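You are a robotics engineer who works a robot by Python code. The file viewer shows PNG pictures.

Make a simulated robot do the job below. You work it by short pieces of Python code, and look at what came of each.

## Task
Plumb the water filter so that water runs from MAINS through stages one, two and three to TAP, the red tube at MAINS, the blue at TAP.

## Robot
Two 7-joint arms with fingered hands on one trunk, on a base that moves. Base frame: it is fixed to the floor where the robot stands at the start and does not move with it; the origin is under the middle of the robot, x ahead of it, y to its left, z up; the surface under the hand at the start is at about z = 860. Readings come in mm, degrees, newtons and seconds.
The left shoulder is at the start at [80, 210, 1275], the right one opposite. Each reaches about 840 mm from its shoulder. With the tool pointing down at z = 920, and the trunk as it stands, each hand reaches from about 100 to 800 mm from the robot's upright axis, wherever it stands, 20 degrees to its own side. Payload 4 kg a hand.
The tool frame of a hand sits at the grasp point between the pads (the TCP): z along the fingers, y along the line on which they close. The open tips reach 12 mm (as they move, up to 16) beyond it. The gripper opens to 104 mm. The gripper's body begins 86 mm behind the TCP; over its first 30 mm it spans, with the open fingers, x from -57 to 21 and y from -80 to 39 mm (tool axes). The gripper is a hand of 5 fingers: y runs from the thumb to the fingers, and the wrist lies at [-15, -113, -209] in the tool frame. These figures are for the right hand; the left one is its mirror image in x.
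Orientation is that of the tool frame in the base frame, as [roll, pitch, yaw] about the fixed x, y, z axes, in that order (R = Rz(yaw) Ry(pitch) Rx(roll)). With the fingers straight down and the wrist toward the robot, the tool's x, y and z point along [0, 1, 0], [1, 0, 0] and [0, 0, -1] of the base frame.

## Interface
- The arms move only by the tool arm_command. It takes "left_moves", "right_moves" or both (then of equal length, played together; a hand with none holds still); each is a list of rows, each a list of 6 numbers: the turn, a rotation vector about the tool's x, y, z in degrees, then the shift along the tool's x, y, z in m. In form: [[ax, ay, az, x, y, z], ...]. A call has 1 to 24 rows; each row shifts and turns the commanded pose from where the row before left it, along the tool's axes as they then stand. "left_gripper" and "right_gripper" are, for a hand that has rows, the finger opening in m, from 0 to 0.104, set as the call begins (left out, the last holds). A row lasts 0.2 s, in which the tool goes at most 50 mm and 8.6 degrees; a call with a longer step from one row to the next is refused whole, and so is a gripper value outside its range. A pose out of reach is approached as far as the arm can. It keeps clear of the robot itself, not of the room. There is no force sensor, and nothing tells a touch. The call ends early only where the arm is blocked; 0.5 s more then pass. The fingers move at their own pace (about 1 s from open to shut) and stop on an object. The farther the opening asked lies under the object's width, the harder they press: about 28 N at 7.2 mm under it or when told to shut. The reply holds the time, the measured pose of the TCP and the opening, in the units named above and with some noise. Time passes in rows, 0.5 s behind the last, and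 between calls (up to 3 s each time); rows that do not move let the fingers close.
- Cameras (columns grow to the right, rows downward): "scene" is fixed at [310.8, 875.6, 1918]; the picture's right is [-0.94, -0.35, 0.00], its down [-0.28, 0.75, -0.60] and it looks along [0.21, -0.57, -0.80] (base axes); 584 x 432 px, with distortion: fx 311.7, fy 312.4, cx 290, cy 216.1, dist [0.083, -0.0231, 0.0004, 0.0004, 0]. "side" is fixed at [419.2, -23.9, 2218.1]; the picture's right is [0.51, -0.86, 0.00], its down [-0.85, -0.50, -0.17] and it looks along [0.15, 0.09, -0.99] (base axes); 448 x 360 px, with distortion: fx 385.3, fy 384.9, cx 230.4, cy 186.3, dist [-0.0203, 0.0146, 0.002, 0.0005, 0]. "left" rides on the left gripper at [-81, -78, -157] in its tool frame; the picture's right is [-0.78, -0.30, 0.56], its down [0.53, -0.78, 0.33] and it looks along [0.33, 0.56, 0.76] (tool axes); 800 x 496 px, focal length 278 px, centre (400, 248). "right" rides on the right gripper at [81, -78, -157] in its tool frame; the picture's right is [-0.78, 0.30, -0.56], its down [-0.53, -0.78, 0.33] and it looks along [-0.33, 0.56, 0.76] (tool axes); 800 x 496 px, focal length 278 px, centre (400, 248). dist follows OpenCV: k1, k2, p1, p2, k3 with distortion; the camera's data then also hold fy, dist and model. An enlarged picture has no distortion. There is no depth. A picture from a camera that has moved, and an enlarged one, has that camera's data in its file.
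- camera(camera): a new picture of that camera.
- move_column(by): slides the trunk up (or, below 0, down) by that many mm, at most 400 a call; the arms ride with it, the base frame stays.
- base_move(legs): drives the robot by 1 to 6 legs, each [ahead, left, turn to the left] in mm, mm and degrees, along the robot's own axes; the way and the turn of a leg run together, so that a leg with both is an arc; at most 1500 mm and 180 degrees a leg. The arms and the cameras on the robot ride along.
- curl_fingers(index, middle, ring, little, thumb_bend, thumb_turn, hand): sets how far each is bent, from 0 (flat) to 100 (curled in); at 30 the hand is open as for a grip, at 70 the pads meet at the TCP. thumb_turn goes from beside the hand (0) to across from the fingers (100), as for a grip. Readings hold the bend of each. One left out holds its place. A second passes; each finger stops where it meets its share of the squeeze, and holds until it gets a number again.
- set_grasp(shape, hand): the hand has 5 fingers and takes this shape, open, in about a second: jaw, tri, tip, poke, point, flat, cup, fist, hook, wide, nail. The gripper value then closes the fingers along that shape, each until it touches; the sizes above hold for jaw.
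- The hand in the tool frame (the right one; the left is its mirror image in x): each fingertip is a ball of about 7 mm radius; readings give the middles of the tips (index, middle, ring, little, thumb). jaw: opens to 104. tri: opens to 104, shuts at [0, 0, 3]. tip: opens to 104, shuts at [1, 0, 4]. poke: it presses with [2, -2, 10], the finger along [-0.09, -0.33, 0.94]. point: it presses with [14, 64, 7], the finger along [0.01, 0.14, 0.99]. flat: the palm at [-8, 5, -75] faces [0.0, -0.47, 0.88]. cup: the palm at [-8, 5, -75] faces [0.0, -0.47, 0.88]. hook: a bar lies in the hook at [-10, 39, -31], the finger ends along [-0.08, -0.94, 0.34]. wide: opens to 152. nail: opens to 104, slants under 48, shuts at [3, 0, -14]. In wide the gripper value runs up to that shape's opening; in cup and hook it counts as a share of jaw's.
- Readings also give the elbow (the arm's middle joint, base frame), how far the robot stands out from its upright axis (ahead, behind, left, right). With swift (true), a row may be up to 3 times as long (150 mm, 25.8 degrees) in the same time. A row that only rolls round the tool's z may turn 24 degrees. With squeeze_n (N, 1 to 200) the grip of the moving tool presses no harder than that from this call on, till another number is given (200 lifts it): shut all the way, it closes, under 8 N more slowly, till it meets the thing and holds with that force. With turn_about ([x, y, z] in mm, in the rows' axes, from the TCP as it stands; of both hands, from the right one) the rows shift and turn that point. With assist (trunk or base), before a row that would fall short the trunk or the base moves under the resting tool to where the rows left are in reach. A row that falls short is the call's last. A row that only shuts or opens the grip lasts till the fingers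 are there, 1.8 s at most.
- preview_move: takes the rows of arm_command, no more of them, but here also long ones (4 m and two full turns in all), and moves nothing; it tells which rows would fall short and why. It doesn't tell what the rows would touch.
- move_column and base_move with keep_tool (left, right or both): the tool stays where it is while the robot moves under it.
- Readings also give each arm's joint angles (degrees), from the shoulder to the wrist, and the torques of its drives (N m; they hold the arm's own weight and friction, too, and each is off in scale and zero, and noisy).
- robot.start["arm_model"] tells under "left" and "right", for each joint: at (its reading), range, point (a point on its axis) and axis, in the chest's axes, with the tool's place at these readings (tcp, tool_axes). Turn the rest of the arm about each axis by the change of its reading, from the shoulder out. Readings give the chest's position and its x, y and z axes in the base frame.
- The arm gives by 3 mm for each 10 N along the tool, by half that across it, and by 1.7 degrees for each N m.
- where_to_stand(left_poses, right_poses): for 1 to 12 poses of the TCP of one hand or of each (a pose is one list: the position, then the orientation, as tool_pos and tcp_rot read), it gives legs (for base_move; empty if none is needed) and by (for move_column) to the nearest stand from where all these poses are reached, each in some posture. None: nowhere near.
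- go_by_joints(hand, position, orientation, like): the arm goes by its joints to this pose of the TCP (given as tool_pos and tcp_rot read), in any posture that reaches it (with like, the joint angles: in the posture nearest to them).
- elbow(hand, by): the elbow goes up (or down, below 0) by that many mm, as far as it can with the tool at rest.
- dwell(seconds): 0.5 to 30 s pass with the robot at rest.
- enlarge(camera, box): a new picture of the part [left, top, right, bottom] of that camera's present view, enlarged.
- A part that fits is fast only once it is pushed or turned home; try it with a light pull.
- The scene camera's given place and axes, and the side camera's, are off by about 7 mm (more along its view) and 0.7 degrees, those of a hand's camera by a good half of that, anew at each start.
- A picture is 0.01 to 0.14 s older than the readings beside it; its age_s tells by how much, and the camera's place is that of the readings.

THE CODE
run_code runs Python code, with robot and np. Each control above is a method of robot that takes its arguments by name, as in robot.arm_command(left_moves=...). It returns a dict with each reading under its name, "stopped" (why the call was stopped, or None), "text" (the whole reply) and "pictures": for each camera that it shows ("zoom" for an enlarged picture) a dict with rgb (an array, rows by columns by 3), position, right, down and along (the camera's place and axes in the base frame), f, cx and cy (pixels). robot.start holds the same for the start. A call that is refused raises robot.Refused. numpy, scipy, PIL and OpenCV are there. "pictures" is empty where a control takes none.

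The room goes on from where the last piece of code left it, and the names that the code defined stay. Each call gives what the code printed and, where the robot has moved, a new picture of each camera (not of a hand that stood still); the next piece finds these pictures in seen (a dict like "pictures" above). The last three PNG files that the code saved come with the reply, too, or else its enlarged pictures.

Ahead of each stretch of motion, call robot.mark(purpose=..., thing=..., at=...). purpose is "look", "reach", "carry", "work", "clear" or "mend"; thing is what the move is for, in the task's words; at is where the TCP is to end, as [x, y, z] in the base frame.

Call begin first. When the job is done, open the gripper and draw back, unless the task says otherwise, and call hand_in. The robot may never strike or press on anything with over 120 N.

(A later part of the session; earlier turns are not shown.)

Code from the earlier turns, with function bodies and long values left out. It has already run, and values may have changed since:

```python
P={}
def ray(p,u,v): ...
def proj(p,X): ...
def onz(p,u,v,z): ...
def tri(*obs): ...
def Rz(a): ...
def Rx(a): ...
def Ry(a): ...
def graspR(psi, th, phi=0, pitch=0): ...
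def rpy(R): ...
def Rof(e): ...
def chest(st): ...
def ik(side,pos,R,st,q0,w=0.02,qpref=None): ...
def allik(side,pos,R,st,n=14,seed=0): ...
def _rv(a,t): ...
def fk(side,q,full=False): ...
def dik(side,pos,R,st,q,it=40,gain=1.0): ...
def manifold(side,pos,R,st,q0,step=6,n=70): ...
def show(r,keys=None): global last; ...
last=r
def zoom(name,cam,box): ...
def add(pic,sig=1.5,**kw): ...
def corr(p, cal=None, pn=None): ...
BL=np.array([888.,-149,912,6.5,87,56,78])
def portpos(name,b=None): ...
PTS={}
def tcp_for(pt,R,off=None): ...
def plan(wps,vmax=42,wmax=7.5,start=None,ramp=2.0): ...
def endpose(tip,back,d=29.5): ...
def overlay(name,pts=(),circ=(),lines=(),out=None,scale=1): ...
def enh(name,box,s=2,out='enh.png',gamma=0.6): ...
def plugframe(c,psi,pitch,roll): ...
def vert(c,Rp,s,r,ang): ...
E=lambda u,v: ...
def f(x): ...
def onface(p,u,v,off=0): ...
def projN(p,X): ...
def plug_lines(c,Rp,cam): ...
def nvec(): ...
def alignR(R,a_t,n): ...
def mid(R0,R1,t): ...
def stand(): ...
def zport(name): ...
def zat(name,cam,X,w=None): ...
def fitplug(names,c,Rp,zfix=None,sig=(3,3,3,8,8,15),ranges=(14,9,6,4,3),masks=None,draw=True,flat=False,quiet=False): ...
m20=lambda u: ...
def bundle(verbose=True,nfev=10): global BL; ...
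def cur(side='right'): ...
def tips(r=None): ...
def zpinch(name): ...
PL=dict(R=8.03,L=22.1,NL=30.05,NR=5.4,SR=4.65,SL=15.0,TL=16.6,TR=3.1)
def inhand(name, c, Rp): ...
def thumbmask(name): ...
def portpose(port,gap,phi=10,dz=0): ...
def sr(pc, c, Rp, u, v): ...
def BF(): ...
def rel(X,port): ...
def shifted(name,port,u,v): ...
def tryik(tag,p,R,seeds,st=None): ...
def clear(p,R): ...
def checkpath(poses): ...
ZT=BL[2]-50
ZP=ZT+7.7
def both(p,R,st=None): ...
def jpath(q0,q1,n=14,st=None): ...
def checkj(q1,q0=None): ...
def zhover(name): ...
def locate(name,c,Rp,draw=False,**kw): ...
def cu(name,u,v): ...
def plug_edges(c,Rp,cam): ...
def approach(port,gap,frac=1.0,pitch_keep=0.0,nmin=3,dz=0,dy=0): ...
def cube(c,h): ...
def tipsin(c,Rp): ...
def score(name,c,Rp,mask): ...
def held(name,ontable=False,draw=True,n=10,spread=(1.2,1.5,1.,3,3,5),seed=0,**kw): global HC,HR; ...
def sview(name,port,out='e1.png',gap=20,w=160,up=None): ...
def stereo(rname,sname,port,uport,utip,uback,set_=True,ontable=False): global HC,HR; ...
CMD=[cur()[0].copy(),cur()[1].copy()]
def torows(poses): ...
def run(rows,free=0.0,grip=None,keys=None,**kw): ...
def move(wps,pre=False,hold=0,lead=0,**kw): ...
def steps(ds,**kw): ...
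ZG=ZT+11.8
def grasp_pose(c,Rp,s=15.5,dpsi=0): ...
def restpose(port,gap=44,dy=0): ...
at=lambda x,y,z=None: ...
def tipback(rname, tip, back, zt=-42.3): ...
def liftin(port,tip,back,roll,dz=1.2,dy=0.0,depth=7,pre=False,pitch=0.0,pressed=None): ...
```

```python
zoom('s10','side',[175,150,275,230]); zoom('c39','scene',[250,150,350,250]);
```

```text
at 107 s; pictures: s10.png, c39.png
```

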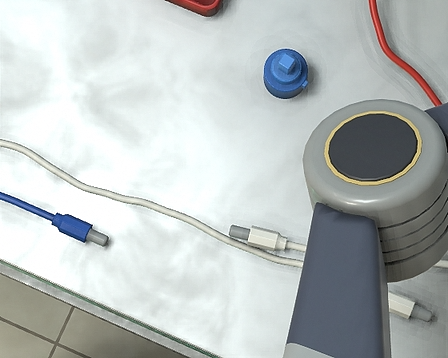

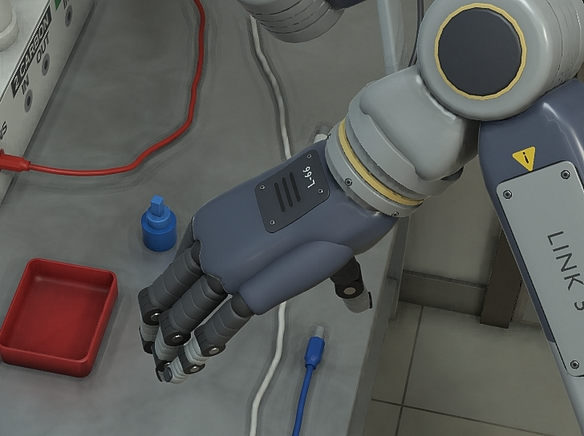

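```python
ps=corr(P['s10']); t=onz(ps,230,231,ZP); b=onz(ps,287,244,ZP); g,psi=endpose(t,b,15.7); print(t,b,psi,[onz(ps,u,v,ZT+3).round(0) for u,v in ((200,222),(235,243),(262,254),(300,265))])
cW,RW=plugframe([g[0],g[1],ZP],psi,0,0)
pt,R=grasp_pose(cW,RW,15.5); p0,R0=CMD; n=nvec()
wp=[(p0-n*8+[0,0,18],R0),(p0-n*65+[0,3,55],mid(R0,R,.04)),(np.array([700,-150,960.]),mid(R0,R,.5)),(pt+[0,0,38],R)]
checkpath(move(wp+[(pt,R)],pre=True,lead=2))
```

```text
[564.6   71.53 867.48] [578.77  27.42 867.48] 107.81225773855599 [array([559.,  96., 863.]), array([559.,  64., 863.]), array([562.,  41., 863.]), array([570.,  10., 863.])]
21 rows; every row is in reach
clearance [np.float64(7.5), np.float64(13.2), np.float64(23.9), np.float64(39.9), np.float64(62.1), np.float64(86.8), np.float64(116.6), np.float64(136.5), np.float64(145.9), np.float64(155.7), np.float64(167.3), np.float64(181.7), np.float64(198.0), np.float64(214.7), np.float64(230.7), np.float64(244.5), np.float64(251.7), np.float64(248.9), np.float64(247.6), np.float64(247.6)] (np.float64(7.5), ('block', 6))
at 107 s; pictures: scene, side
```

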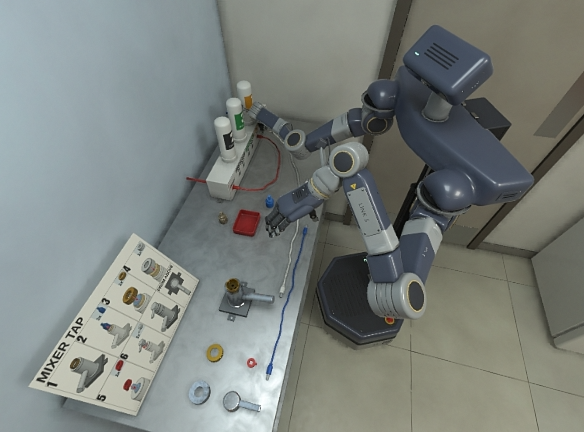

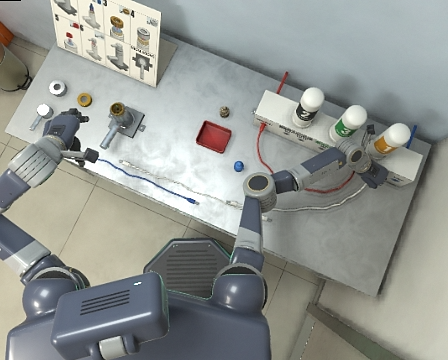

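```python
robot.mark(purpose="reach",thing="first white tube's free end",at=[float(x) for x in pt])
wp[-1]=(pt+[0,0,30],R)
move(wp,grip=34,lead=2,free=0.7); print(last['right_elbow'])
zoom('r62','right',[290,250,490,374]); c62,R62=locate('r62',cW,RW,draw=True,ranges=(25,18,12,8,5,3)); sview('c40','1OUT');
```

```text
t 111.7
stopped None
right_tool_pos [572.6, 41.6, 902.9]
right_opening 33.8
right_fingertips [[8.4, 24.2, 4.3], [-9.1, 23.7, 3.5], [-25.1, -6.6, -55.4], [-35.8, -8.0, -60.9], [0.8, -25.3, 3.3]]
right_joint angles [-90.2, 52.8, 138.7, 130.1, 4.3, -64.6, -52.9]
right_joint torques [0.56, 4.15, -1.45, 4.39, 0.79, 0.1, 0.13]
rows 20 meas-cmd (block axes) [-1.5  0.3  1.3] [ 0.32 -0.01  0.41]
[206.1, 110.6, 1104.6]
['r62'] front [570.06  56.15 867.48] yaw/pitch/roll [106.81   0.01  -5.57] inl 107 / 133 sd [0.08 0.1  0.1  0.49 0.2  1.7 ]
at 112 s; pictures: scene, right, side, o_r62.png, c40.png, e1.png
```

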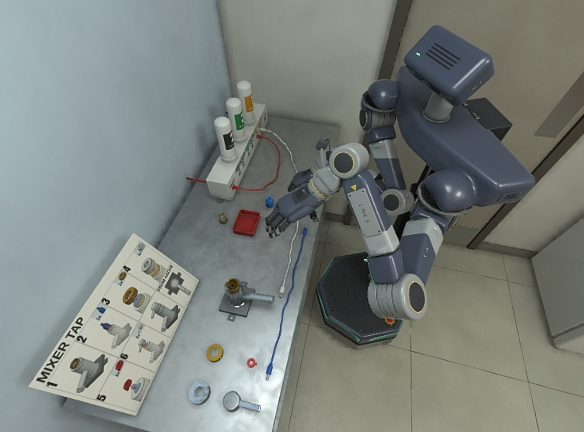

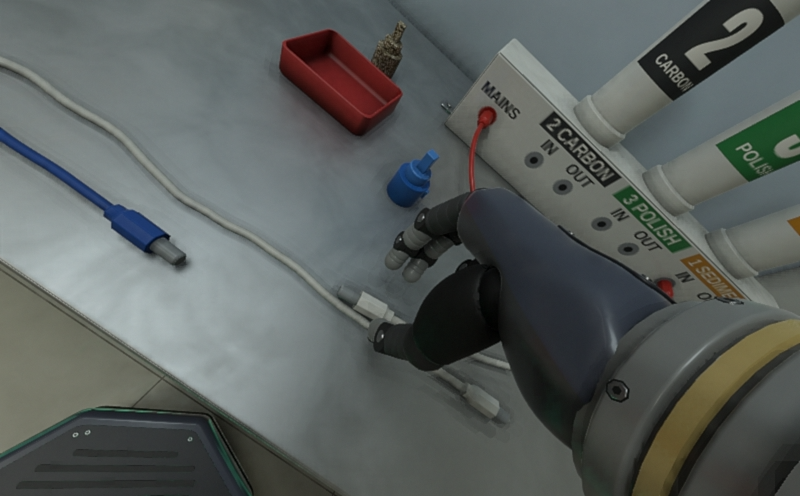

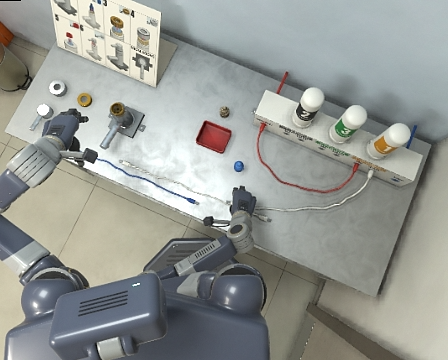

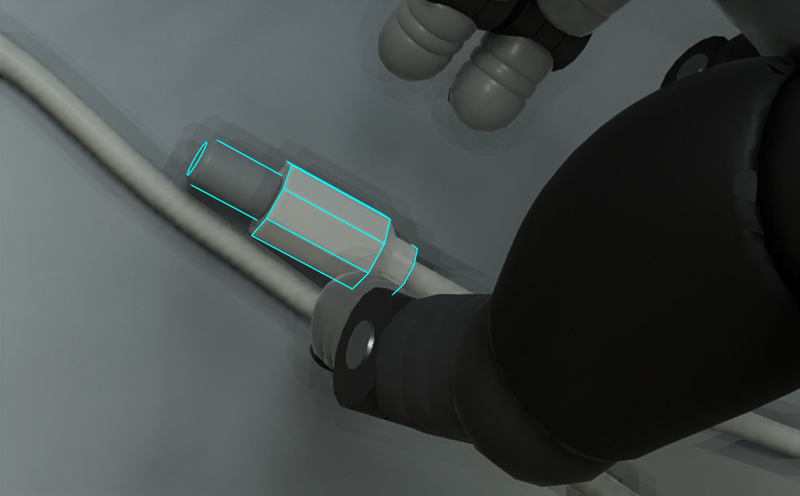

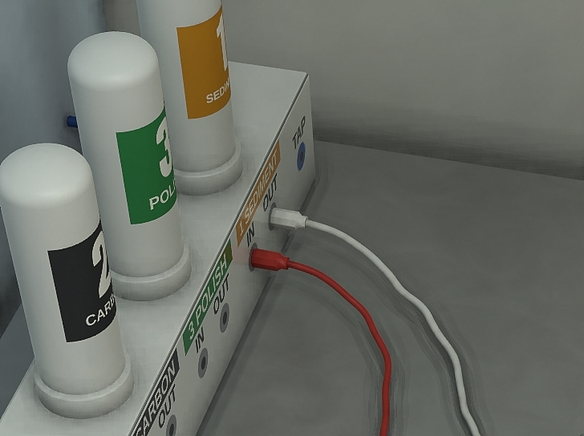

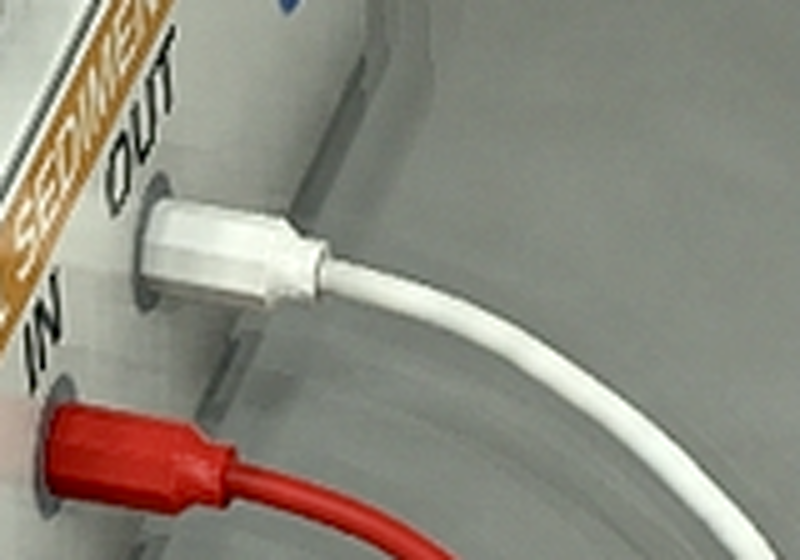

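```python
pc=corr(P['r62']); Rf=Rz(np.degrees(np.arctan2(R62[1,0],R62[0,0])))
for uv in ((190,217),(250,260),(305,300),(590,478)): print((Rf.T@(onz(pc,*uv,ZT+2.8)-c62)).round(1))
print(tipsin(c62,R62))
pt,R=grasp_pose(c62,R62,15.5); side=Rf[:,1]
# thumb tip is 25 mm to the left of the TCP
zc=ZT+13.3
wp=[(np.r_[(pt-side*6)[:2],zc+14],R),(np.r_[(pt-side*9)[:2],zc+7.5],R),(np.r_[(pt-side*24)[:2],zc+6.5],R),(np.r_[(pt-side*32)[:2],zc+2],R),(np.r_[(pt-side*33)[:2],ZG+1],R)]
move(wp,pre=True,vmax=8,ramp=1);
```

```text
[11.2  8.7 -4.9]
[-2.6 10.7 -4.9]
[-15.5  12.6  -4.9]
[-84.4  18.   -4.9]
[array([ -5.2, -22.3,  33.5]), array([-22.7, -22.3,  32.1]), array([-14.1,  26.9,  30.9])]
8 rows; every row is in reach
at 112 s; pictures: scene, side
```

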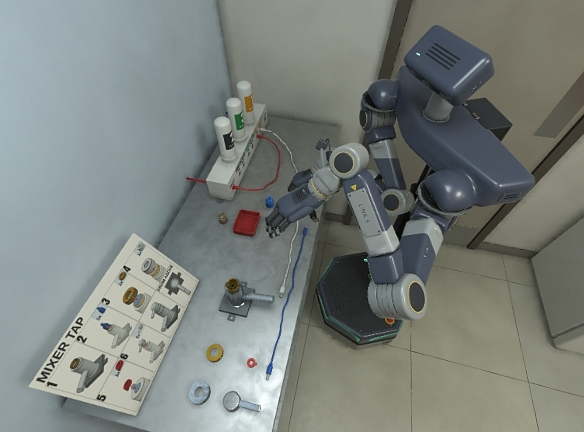

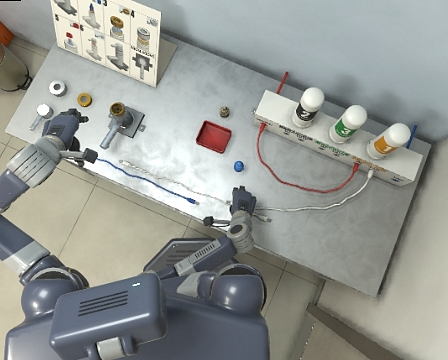

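```python
R2=Rz(-7)@R
wp=[(np.r_[(pt-side*6)[:2],zc+14],R),(np.r_[(pt-side*9)[:2],zc+7.5],R),(np.r_[(pt-side*20)[:2],zc+6.5],mid(R,R2,.6)),(np.r_[(pt-side*26)[:2],zc+3],R2),(np.r_[(pt-side*27)[:2],ZG+1],R2)]
move(wp,vmax=7,ramp=1); print(last['right_elbow'])
zoom('r63','right',[310,250,470,349]);
```

```text
t 114.5
stopped None
right_tool_pos [601.6, 48.8, 873.0]
right_opening 35.2
right_fingertips [[8.4, 24.2, 4.3], [-9.1, 23.7, 3.5], [-25.1, -6.6, -55.4], [-35.8, -8.0, -60.9], [0.8, -25.3, 3.3]]
right_joint angles [-84.4, 54.9, 135.0, 121.8, -1.6, -52.9, -48.0]
right_joint torques [0.55, 4.48, -1.32, 3.73, 0.61, 0.33, 0.04]
rows 8 meas-cmd (block axes) [ 1.3 -0.1  0.4] [-0.09  0.02 -0.18]
[222.7, 127.2, 1112.8]
at 115 s; pictures: scene, right, side, r63.png
```

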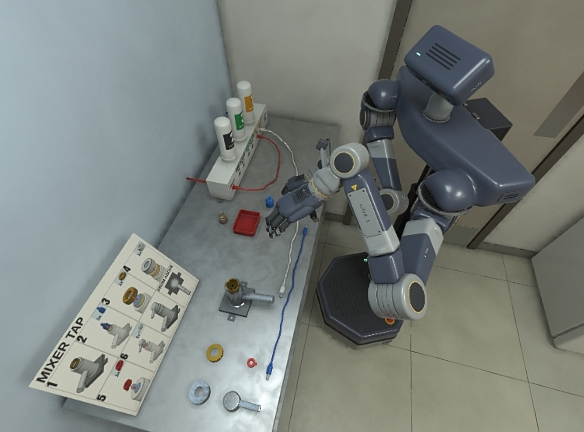

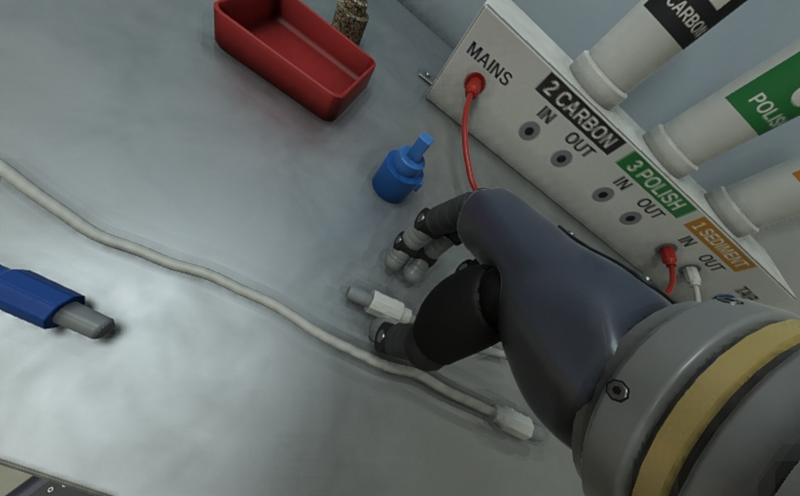

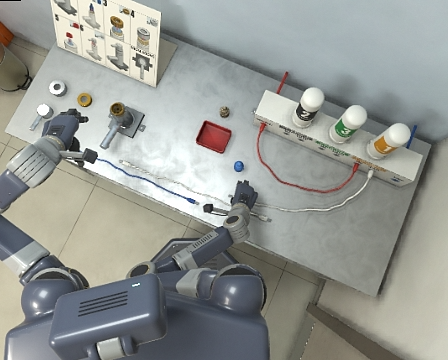

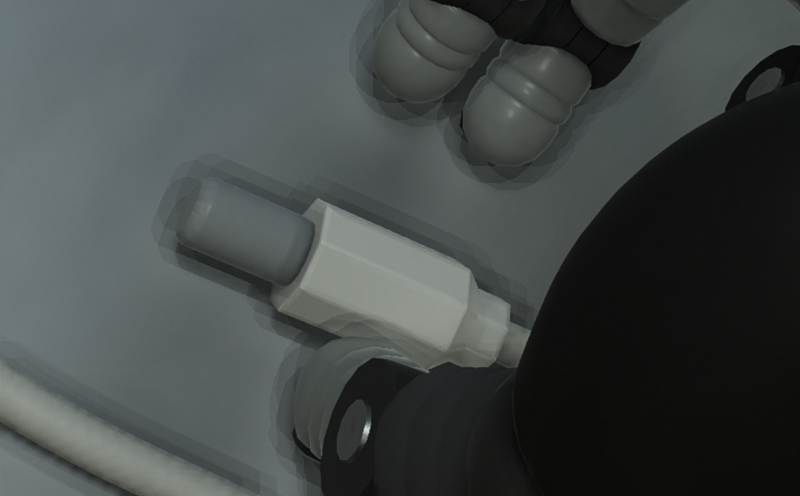

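```python
HC=np.array([15.5,-10,7.]); p,R=cur(); HR=R.T@Rz(103)@Rx(0)
c,Rp=held('r63',ontable=True,draw=False)
s_th=tipsin(c,Rp)[2][0]; d=np.clip(-15.8-s_th,-4,4); print('along correction',d)
dv=BF().T@(Rp[:,0]*d+Rp[:,1]*1.0); dv[2]=-1.0
steps([dv]+[(0,0,0)]*5,grip=0,squeeze_n=10)
HC=np.array([16.3,-5.7,6.5]); p,R=cur(); HR=R.T@Rz(105)@Rx(-3)
zpinch('r64'); held('r64',ontable=True);
zoom('s11','side',[235,115,385,235]);
```

```text
['r63'] front [591.05  60.99 867.66] yaw/pitch/roll [104.82  -0.01  -8.06] inl 102 / 133 sd [0.23 0.18 0.64 0.39 0.21 1.29]
score 1458 in hand [13.09 -8.62  6.52] [ 0.99 -0.09  0.12] tip [ 28.62 -10.04   8.33] fingers [array([ -7.9, -32.1,   3.3]), array([-25.2, -30.1,   2. ]), array([-11. ,  17.8,   0.8])]
along correction -4.0
t 116.2
stopped None
right_tool_pos [602.0, 45.0, 873.2]
right_opening 6.6
right_fingertips [[8.8, 10.1, 3.9], [-8.7, 8.3, 4.6], [-25.0, -6.7, -58.2], [-35.8, -8.2, -63.7], [-0.5, -14.9, 3.6]]
right_joint angles [-84.5, 54.2, 135.5, 122.1, -0.7, -53.6, -48.2]
right_joint torques [0.11, 4.36, -1.01, 3.26, 0.48, 0.27, 0.02]
rows 6 meas-cmd (block axes) [1.6 0.2 1.6] [-0.09 -0.08 -0.29]
['r64'] front [596.65  63.37 867.3 ] yaw/pitch/roll [103.21  -0.    -4.7 ] inl 75 / 133 sd [0.2  0.34 0.82 0.39 0.2  1.27]
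score 837 in hand [18.17 -2.55  8.02] [ 0.99 -0.06  0.12] tip [33.73 -3.56  9.85] fingers [array([-10.6, -11.8,   3.6]), array([-27.7,  -9.1,   0.7]), array([-18.2,  13.6,   1.5])]
at 116 s; pictures: scene, right, side, r64.png, o_r64.png, s11.png
```

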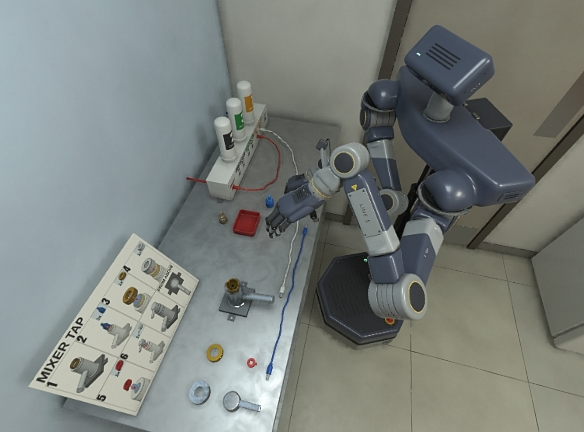

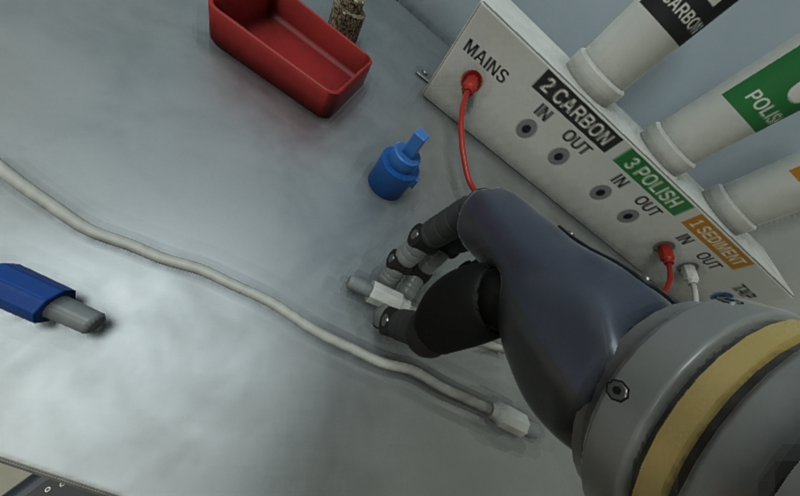

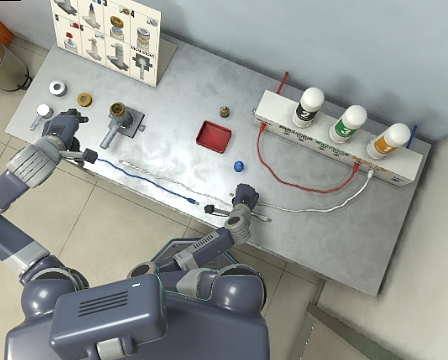

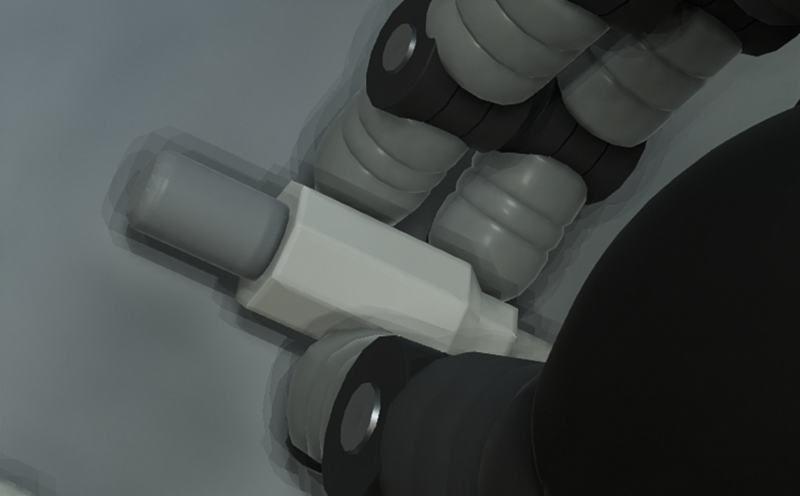

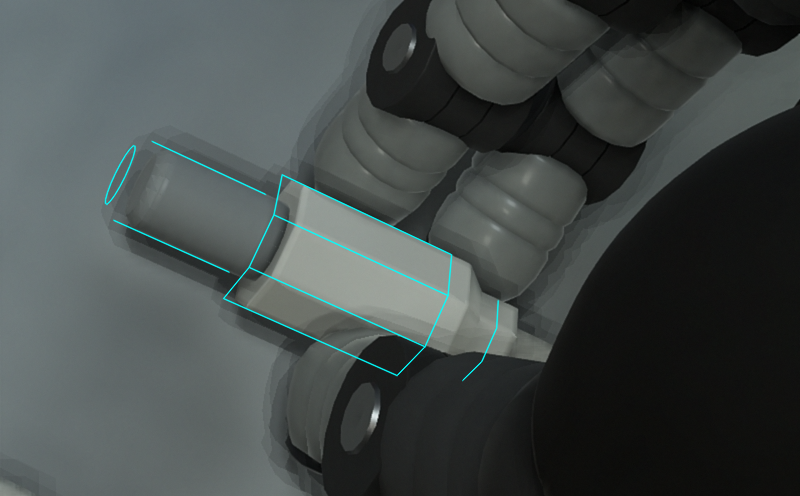

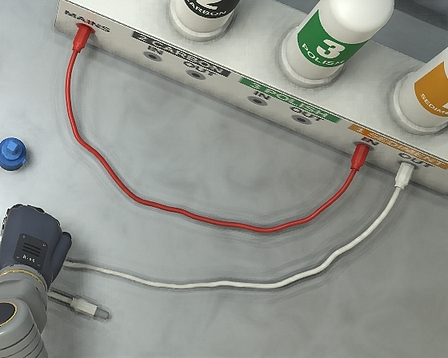

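```python
HC=np.array([16.0,-4.5,6.5]); p,R=cur(); HR=R.T@Rz(104)@Rx(-3)
held('r64',ontable=True,n=16,seed=1);
zoom('c41','scene',[215,125,312,197])
def redline(name):
    im=P[name]['rgb'].astype(int); m=(im[...,0]>1.7*im[...,1]+10)&(im[...,0]>1.7*im[...,2]+10)
    from scipy.ndimage import distance_transform_edt, maximum_filter
    d=distance_transform_edt(m); v,u=np.nonzero((d>=1.4)&(d>=maximum_filter(d,3)-.3)); return np.c_[u,v]
A=redline('c41'); pa=corr(P['c41']); ps=corr(P['s11'])
for uv in ((76,50),(70,80),(73,115),(78,140),(100,160),(120,185),(140,202),(180,213),(230,228),(280,229),(320,213),(350,185)):
    zs=np.arange(ZT+2,ZT+55,.5); X=np.array([onz(ps,*uv,z) for z in zs]); U=projN(pa,X); d=np.linalg.norm(U[:,None]-A[None],axis=2).min(1); k=d.argmin(); print(rel(X[k],'2IN').round(0),X[k].round(0),d[k].round(1))
```

```text
['r64'] front [597.29  60.8  867.3 ] yaw/pitch/roll [103.13  -0.04  -5.08] inl 98 / 133 sd [0.19 0.24 0.56 0.34 0.2  1.14]
score 1146 in hand [15.54 -2.34  7.71] [ 0.99 -0.06  0.12] tip [31.1  -3.33  9.55] fingers [array([ -7.9, -11.8,   3.6]), array([-25.1,  -9.1,   0.7]), array([-15.6,  13.7,   1.5])]
[-29.  87.  -1.] [838.  93. 909.] 2.5
[-64.  79.  -9.] [805.  81. 901.] 0.3
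[-98.  59. -22.] [772.  57. 888.] 0.4
[-124.   41.  -24.] [749.  37. 886.] 0.2
[-134.    8.  -32.] [744.   2. 878.] 0.2
[-150.  -26.  -41.] [731. -34. 869.] 0.5
[-159.  -57.  -43.] [726. -65. 867.] 2.0
[-156. -104.  -25.] [ 735. -111.  885.] 2.1
[-143. -168.  -48.] [ 755. -174.  862.] 3.8
[-124. -221.  -33.] [ 781. -224.  877.] 0.5
[ -90. -255.  -20.] [ 818. -254.  890.] 2.8
[ -48. -273.   -7.] [ 862. -266.  903.] 0.1
at 116 s; pictures: o_r64.png, c41.png
```

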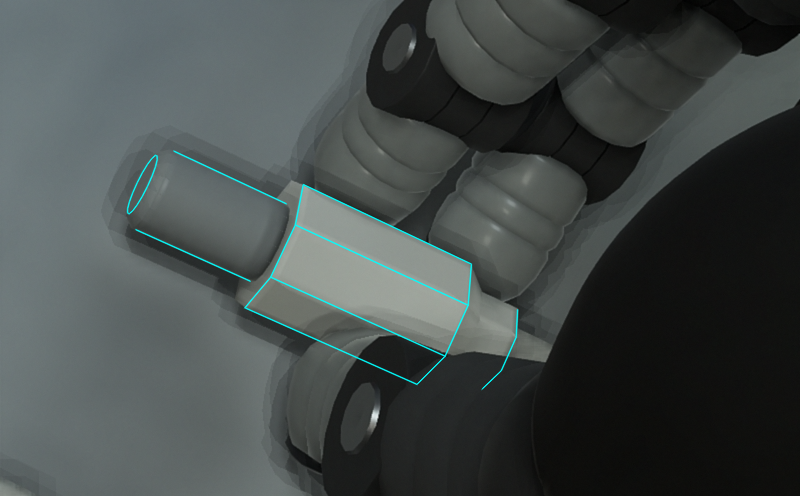

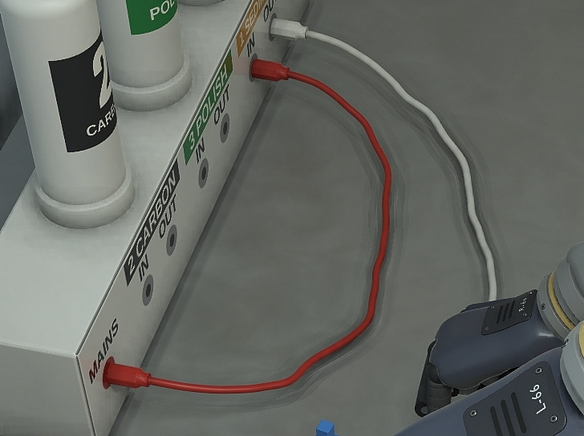

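```python
p0,R0=CMD; p1,R1=restpose('2IN',27); n=nvec()
def G(port,gap,lat,z): X=portpos(port)-n*gap+BF()[:,1]*lat; X[2]=z; return X
lat=rel(p1,'2IN')[1]
wp=[(at(p0[0]+3,p0[1]-1),mid(R0,R1,.02)),(at(645,12),mid(R0,R1,.45)),(G('2IN',190,lat,ZT+42),mid(R0,R1,.85)),(G('2IN',150,lat,ZT+50),mid(R0,R1,.98)),(G('2IN',112,lat,ZT+46),R1),(G('2IN',68,lat,ZT+20),R1),(p1,R1)]
poses=move(wp,pre=True,wmax=7.5,vmax=32); checkpath(poses)
print([round(np.linalg.norm((p+R@np.array([0,-40,-45]))[:2]-[693,98])) for p,R in poses])
print(dik('right',p1,R1,stand(),[0,50,80,60,-80,-60,60]))
```

```text
18 rows; every row is in reach
clearance [np.float64(227.9), np.float64(226.8), np.float64(222.1), np.float64(215.4), np.float64(209.6), np.float64(204.6), np.float64(199.9), np.float64(194.9), np.float64(190.7), np.float64(187.3), np.float64(183.6), np.float64(178.5), np.float64(163.0), np.float64(141.4), np.float64(118.6), np.float64(95.0), np.float64(66.4), np.float64(47.5), np.float64(41.6)] (np.float64(41.6), ('block', 6))
[149, 146, 141, 134, 128, 122, 116, 108, 101, 96, 90, 84, 77, 69, 72, 88, 109, 124, 129]
(array([-23.37,  58.23,  78.16,  53.14, -98.97, -76.42, 100.45]), np.float64(1.9715994951746257e-12), array([ 473.48,  127.25, 1113.82]), np.float64(38.57682747086868))
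at 116 s; pictures: scene, side
```

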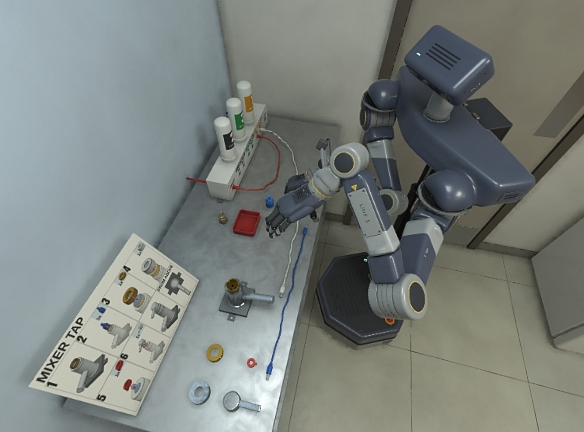

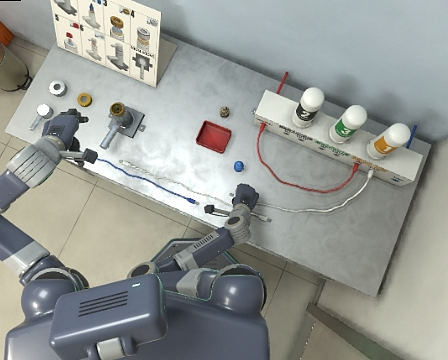

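```python
robot.mark(purpose="carry",thing="first white tube to stage two IN",at=[float(x) for x in portpose('2IN',-16,-3)[0]])
move(wp,wmax=7.5,vmax=32)
zpinch('r65'); zoom('r66','right',[100,250,400,496]); sview('c42','2IN',gap=35,up=25); held('r65',n=12);
```

```text
t 120.3
stopped None
right_tool_pos [819.4, 3.1, 872.5]
right_opening 6.5
right_fingertips [[9.6, 9.0, 4.6], [-8.7, 8.3, 4.6], [-25.1, -4.6, -65.7], [-36.4, -6.2, -71.1], [-0.5, -14.9, 3.6]]
right_joint angles [-17.4, 83.8, 130.0, 54.6, 19.9, 55.6, -62.1]
right_joint torques [0.61, 11.21, -1.95, -0.82, -0.31, -0.24, 0.06]
rows 18 meas-cmd (block axes) [1.  0.5 0.1] [ 0.01 -0.21  0.02]
['r65'] front [837.75   7.94 867.68] yaw/pitch/roll [ 9.2  -0.09 -5.96] inl 105 / 133 sd [0.2  0.22 0.6  0.35 0.54 1.06]
score 1115 in hand [17.87 -4.05  6.92] [ 0.99 -0.1   0.12] tip [33.37 -5.68  8.82] fingers [array([ -9.8, -12. ,   1.9]), array([-27.8,  -9.5,  -0.4]), array([-17.4,  12.8,   0.4])]
at 120 s; pictures: scene, right, side, c42.png, e1.png, o_r65.png
```

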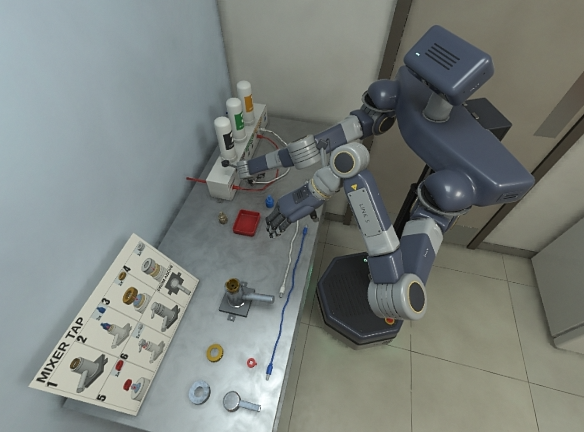

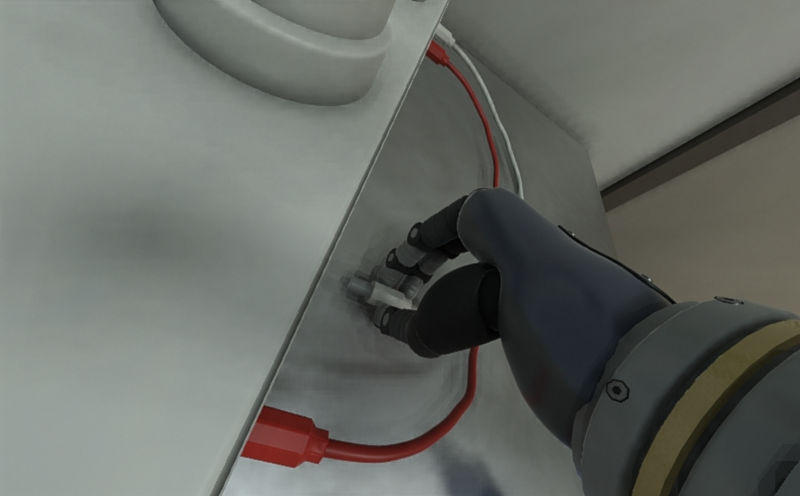

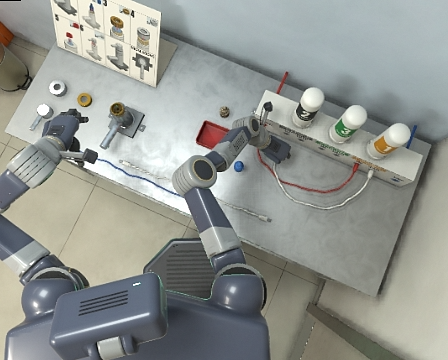

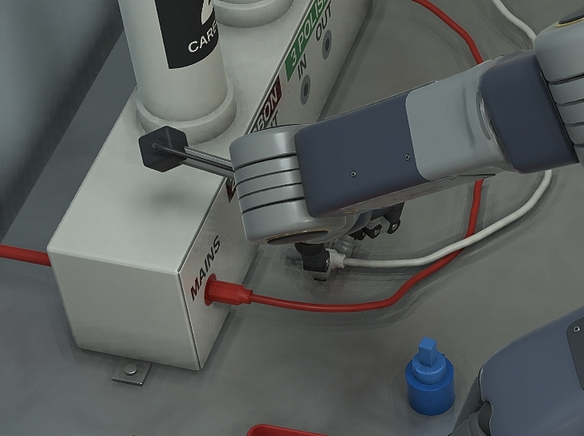

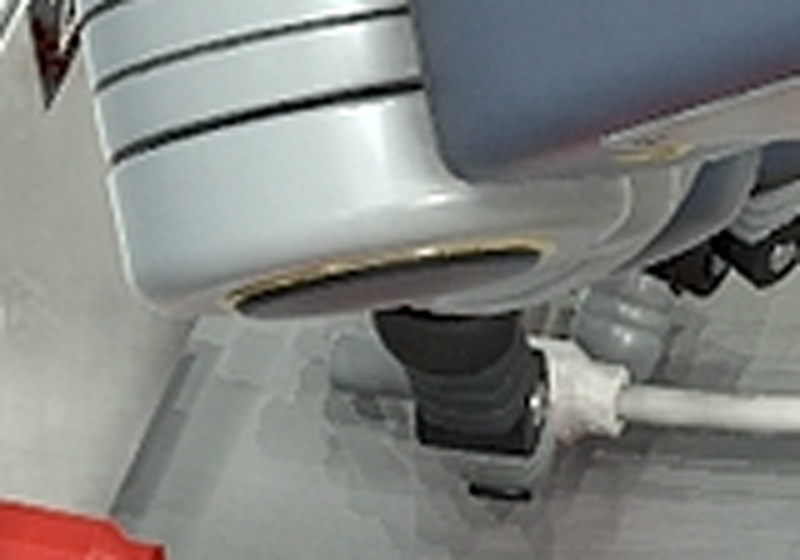

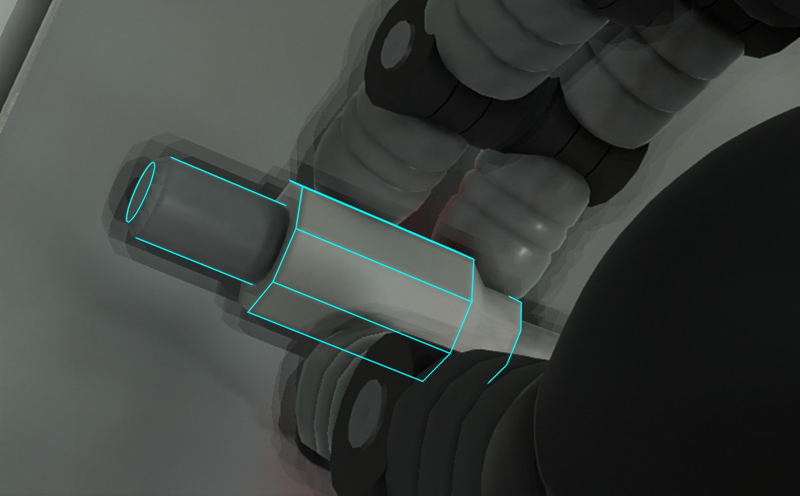

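```python
c,Rp=plugframe(portpos('MAINS')-nvec()*.5,BL[3],0,10)
ms=lambda u:(u[:,0]<np.interp(u[:,1],[200,496],[405,300])+6)
overlay('r66',pts=[portpos('MAINS'),portpos('MAINS')-nvec()*30.5],lines=[[PTS['ctl'],PTS['ctr']]]+plug_lines(c,Rp,corr(P['r66'])['position']),out='e2.png')
P['c42']['crop']; ps=corr(P['c42']); print(proj(ps,portpos('3IN')),proj(ps,PTS['ctl']),proj(ps,PTS['screw']))
```

```text
[305.59  88.92] [177.98 271.44] [130.44 369.33]
at 120 s; pictures: e2.png
```

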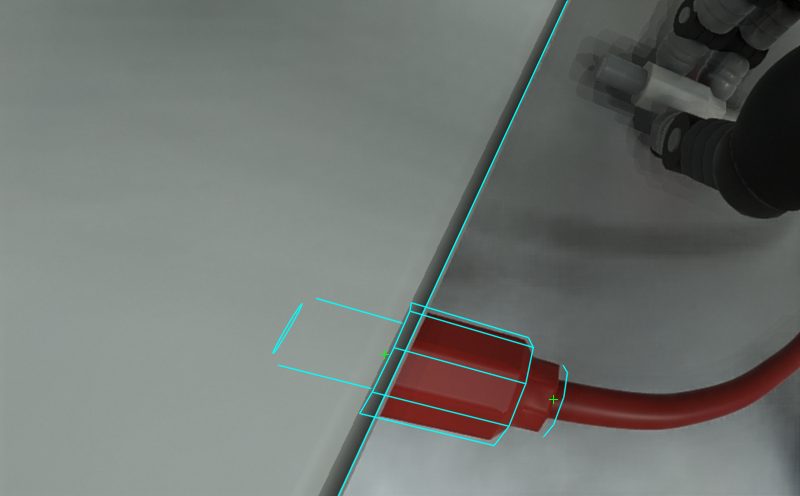

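```python
c,Rp=held('r65',ontable=True,draw=False,n=4); tip=c+PL['TL']*Rp[:,0]; back=c-PL['NL']*Rp[:,0]
pr=corr(P['r65']); a=tri((pr,*proj(pr,tip)),(ps,*cu('c42',335,365))); b=tri((pr,*proj(pr,back)),(ps,*cu('c42',620,400)))
tp,bk=tipback('r65',tip,back); print(rel(tip,'2IN'),rel(a[0],'2IN'),a[1],rel(b[0],'2IN'),b[1],rel(tp,'2IN'),rel(bk,'2IN'))
def liftin(port,tip,back,roll,dz=1.2,dy=0.0,depth=7,pre=False,pitch=0.0,pressed=None):
    p0,R0=cur(); d=BF().T@(tip-back); yaw=np.degrees(np.arctan2(d[1],d[0]))
    th=R0.T@(tip-p0); t0=rel(tip,port); press=(p0-CMD[0])[2] if pressed is None else pressed
    Rof_=lambda f:BF()@Ry(-pitch*f)@Rx(roll*f)@Rz(-yaw*f)@BF().T@R0
    g=t0[0]; L=-6-g; seq=[(g+.05*L,.25,.3),(g+.18*L,.65,.7),(g+.45*L,.93,.97),(g+.78*L,1,1),(-6,1,1),(-1.5,1,1),(2,1,1),((2+depth)/2+.5,1,1),(depth,1,1)]
    poses=[(p0,R0)]
    for x,f,fr in seq:
        R=Rof_(fr); X=portpos(port)+BF()@np.array([x,t0[1]*(1-f)+dy*f,t0[2]*(1-f)+(dz+press)*f]); poses.append((X-R@th,R))
    rows=torows(poses)
    print('yaw',round(yaw,1),'tip',t0,'press',round(press,1),'act-cmd',(BF().T@(p0-CMD[0])).round(1),'min clear',min(clear(*x) for x in poses),clear(poses[-1][0]+nvec()*(16-depth),poses[-1][1]))
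    if pre: print(robot.preview_move(right_moves=rows+[[0,0,0]+[float(x) for x in poses[-1][1].T@nvec()*0.025]])['text'].split('\n')[0]); return poses
    run(rows); print('meas - plan',(BF().T@(cur()[0]-poses[-1][0])+[0,0,press]).round(1)); return poses
liftin('2IN',tp,bk,12,dy=0.3,pre=True);
```

```text
['r65'] front [837.8    8.01 867.82] yaw/pitch/roll [ 9.24  0.   -6.06] inl 104 / 133 sd [0.17 0.19 0.49 0.33 0.2  1.05]
score 1187 in hand [17.93 -4.11  6.77] [ 0.99 -0.1   0.12] tip [33.44 -5.75  8.65] fingers [array([ -9.9, -12.1,   1.8]), array([-27.9,  -9.6,  -0.5]), array([-17.4,  12.7,   0.3])]
[-23.68   2.81 -42.13] [-24.13   1.75 -43.93] [0.2, 0.2] [-69.68   0.41 -42.22] [0.4, 0.4] [-23.71   2.72 -42.3 ] [-69.47   0.79 -42.3 ]
yaw 2.4 tip [-23.71   2.72 -42.3 ] press 0.1 act-cmd [1.  0.5 0.1] min clear (np.float64(15.6), ('block', 8)) (np.float64(6.6), ('block', 8))
every row is in reach
at 120 s; pictures: scene, side
```

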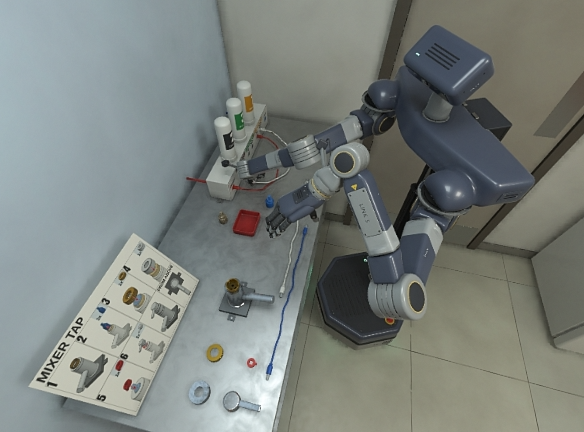

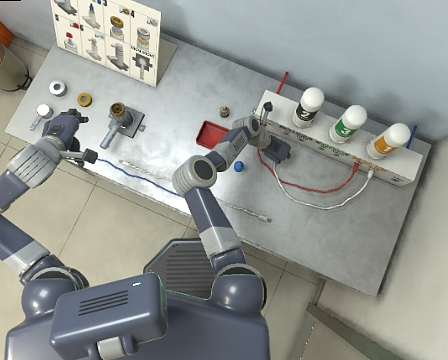

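```python
liftin('2IN',tp,bk,12,dy=0.4)
sview('c43','2IN'); zoom('r67','right',[305,235,465,334]);
```

```text
yaw 2.4 tip [-23.71   2.72 -42.3 ] press 0.1 act-cmd [1.  0.5 0.1] min clear (np.float64(15.6), ('block', 8)) (np.float64(6.6), ('block', 8))
t 122.4
stopped None
right_tool_pos [848.5, 3.9, 915.1]
right_opening 5.7
right_fingertips [[9.6, 9.0, 4.6], [-8.6, 8.6, 5.1], [-25.1, -4.6, -65.7], [-36.4, -6.2, -71.1], [-0.5, -14.9, 3.6]]
right_joint angles [-11.2, 91.4, 127.6, 55.4, 31.9, 57.2, -75.9]
right_joint torques [0.67, 13.21, -3.13, -1.94, -0.47, -0.64, 0.22]
rows 9 meas-cmd (block axes) [-0.8 -0.4 -0.3] [-0.17 -0.01 -0.11]
meas - plan [-1.6 -0.8 -0.4]
at 122 s; pictures: scene, right, side, c43.png, e1.png, r67.png
```

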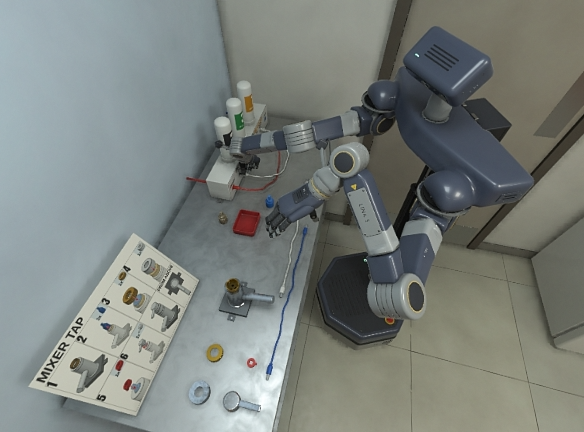

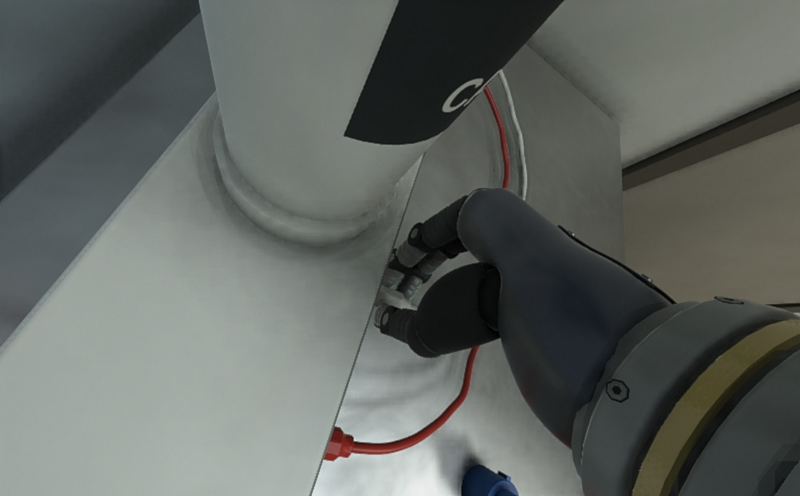

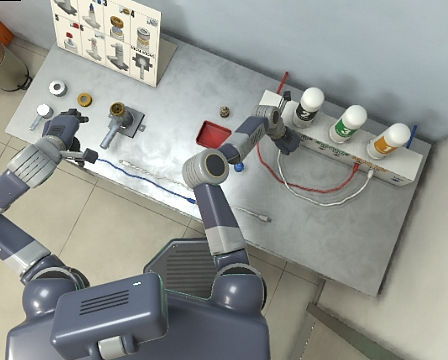

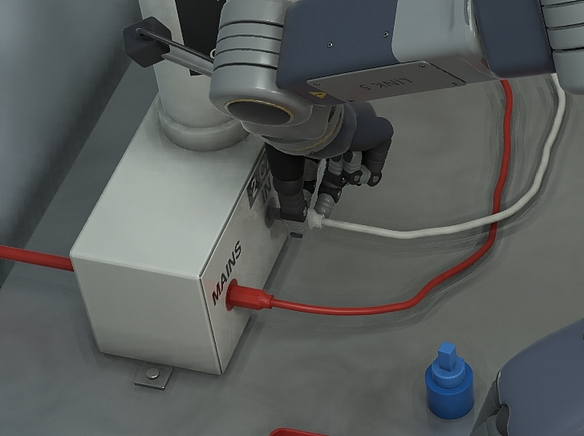

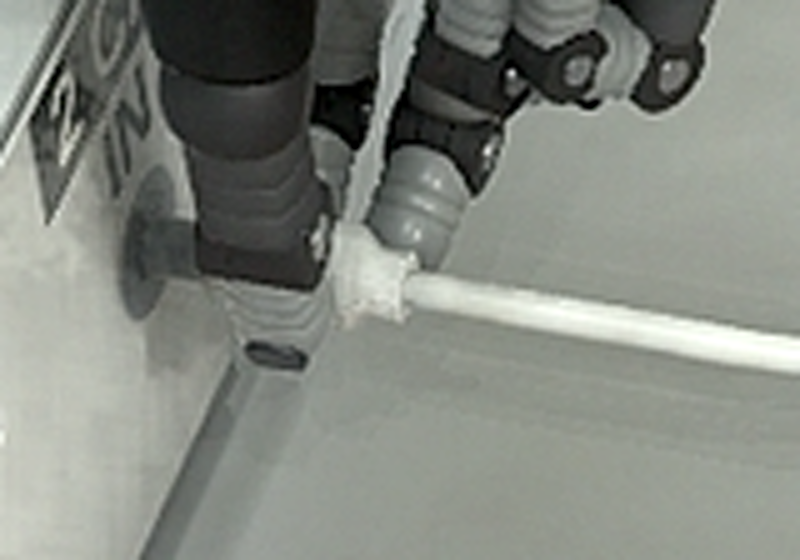

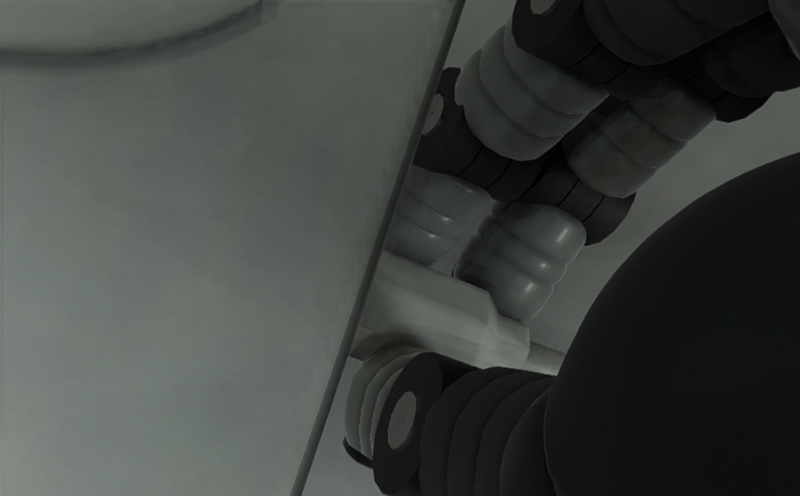

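```python
robot.mark(purpose="work",thing="first white tube into stage two IN",at=[float(x) for x in cur()[0]+nvec()*11])
steps([(1.5,0.3,-.5),(1.5,0.3,-.5),(1,0,0),(.5,0,0),(.5,0,0),(6,.7,-.4),(7,.8,-.4),(5,.5,0)],grip=0,squeeze_n=28)
print([rel(t,'2IN') for t in tips()]); sview('c44','2IN');
```

```text
t 124.5
stopped None
right_tool_pos [862.5, 5.9, 914.6]
right_opening 3.9
right_fingertips [[8.6, 9.1, 3.9], [-8.8, 10.7, 5.0], [-25.1, -4.6, -65.7], [-36.4, -6.2, -71.1], [-2.3, -13.9, 3.3]]
right_joint angles [-7.7, 88.9, 126.8, 47.1, 31.3, 62.4, -74.2]
right_joint torques [0.76, 16.32, -4.24, -6.22, -0.12, -3.89, 0.64]
rows 8 meas-cmd (block axes) [-9.7 -2.6  1. ] [-0.44  1.03 -0.65]
[array([ -7.29, -12.44,   0.18]), array([-24.56, -11.56,  -2.56]), array([-45.88,  -3.86,  68.04]), array([-57.39,  -1.51,  72.67]), array([-15.37,  11.51,   3.23])]
at 124 s; pictures: scene, right, side, c44.png, e1.png
```

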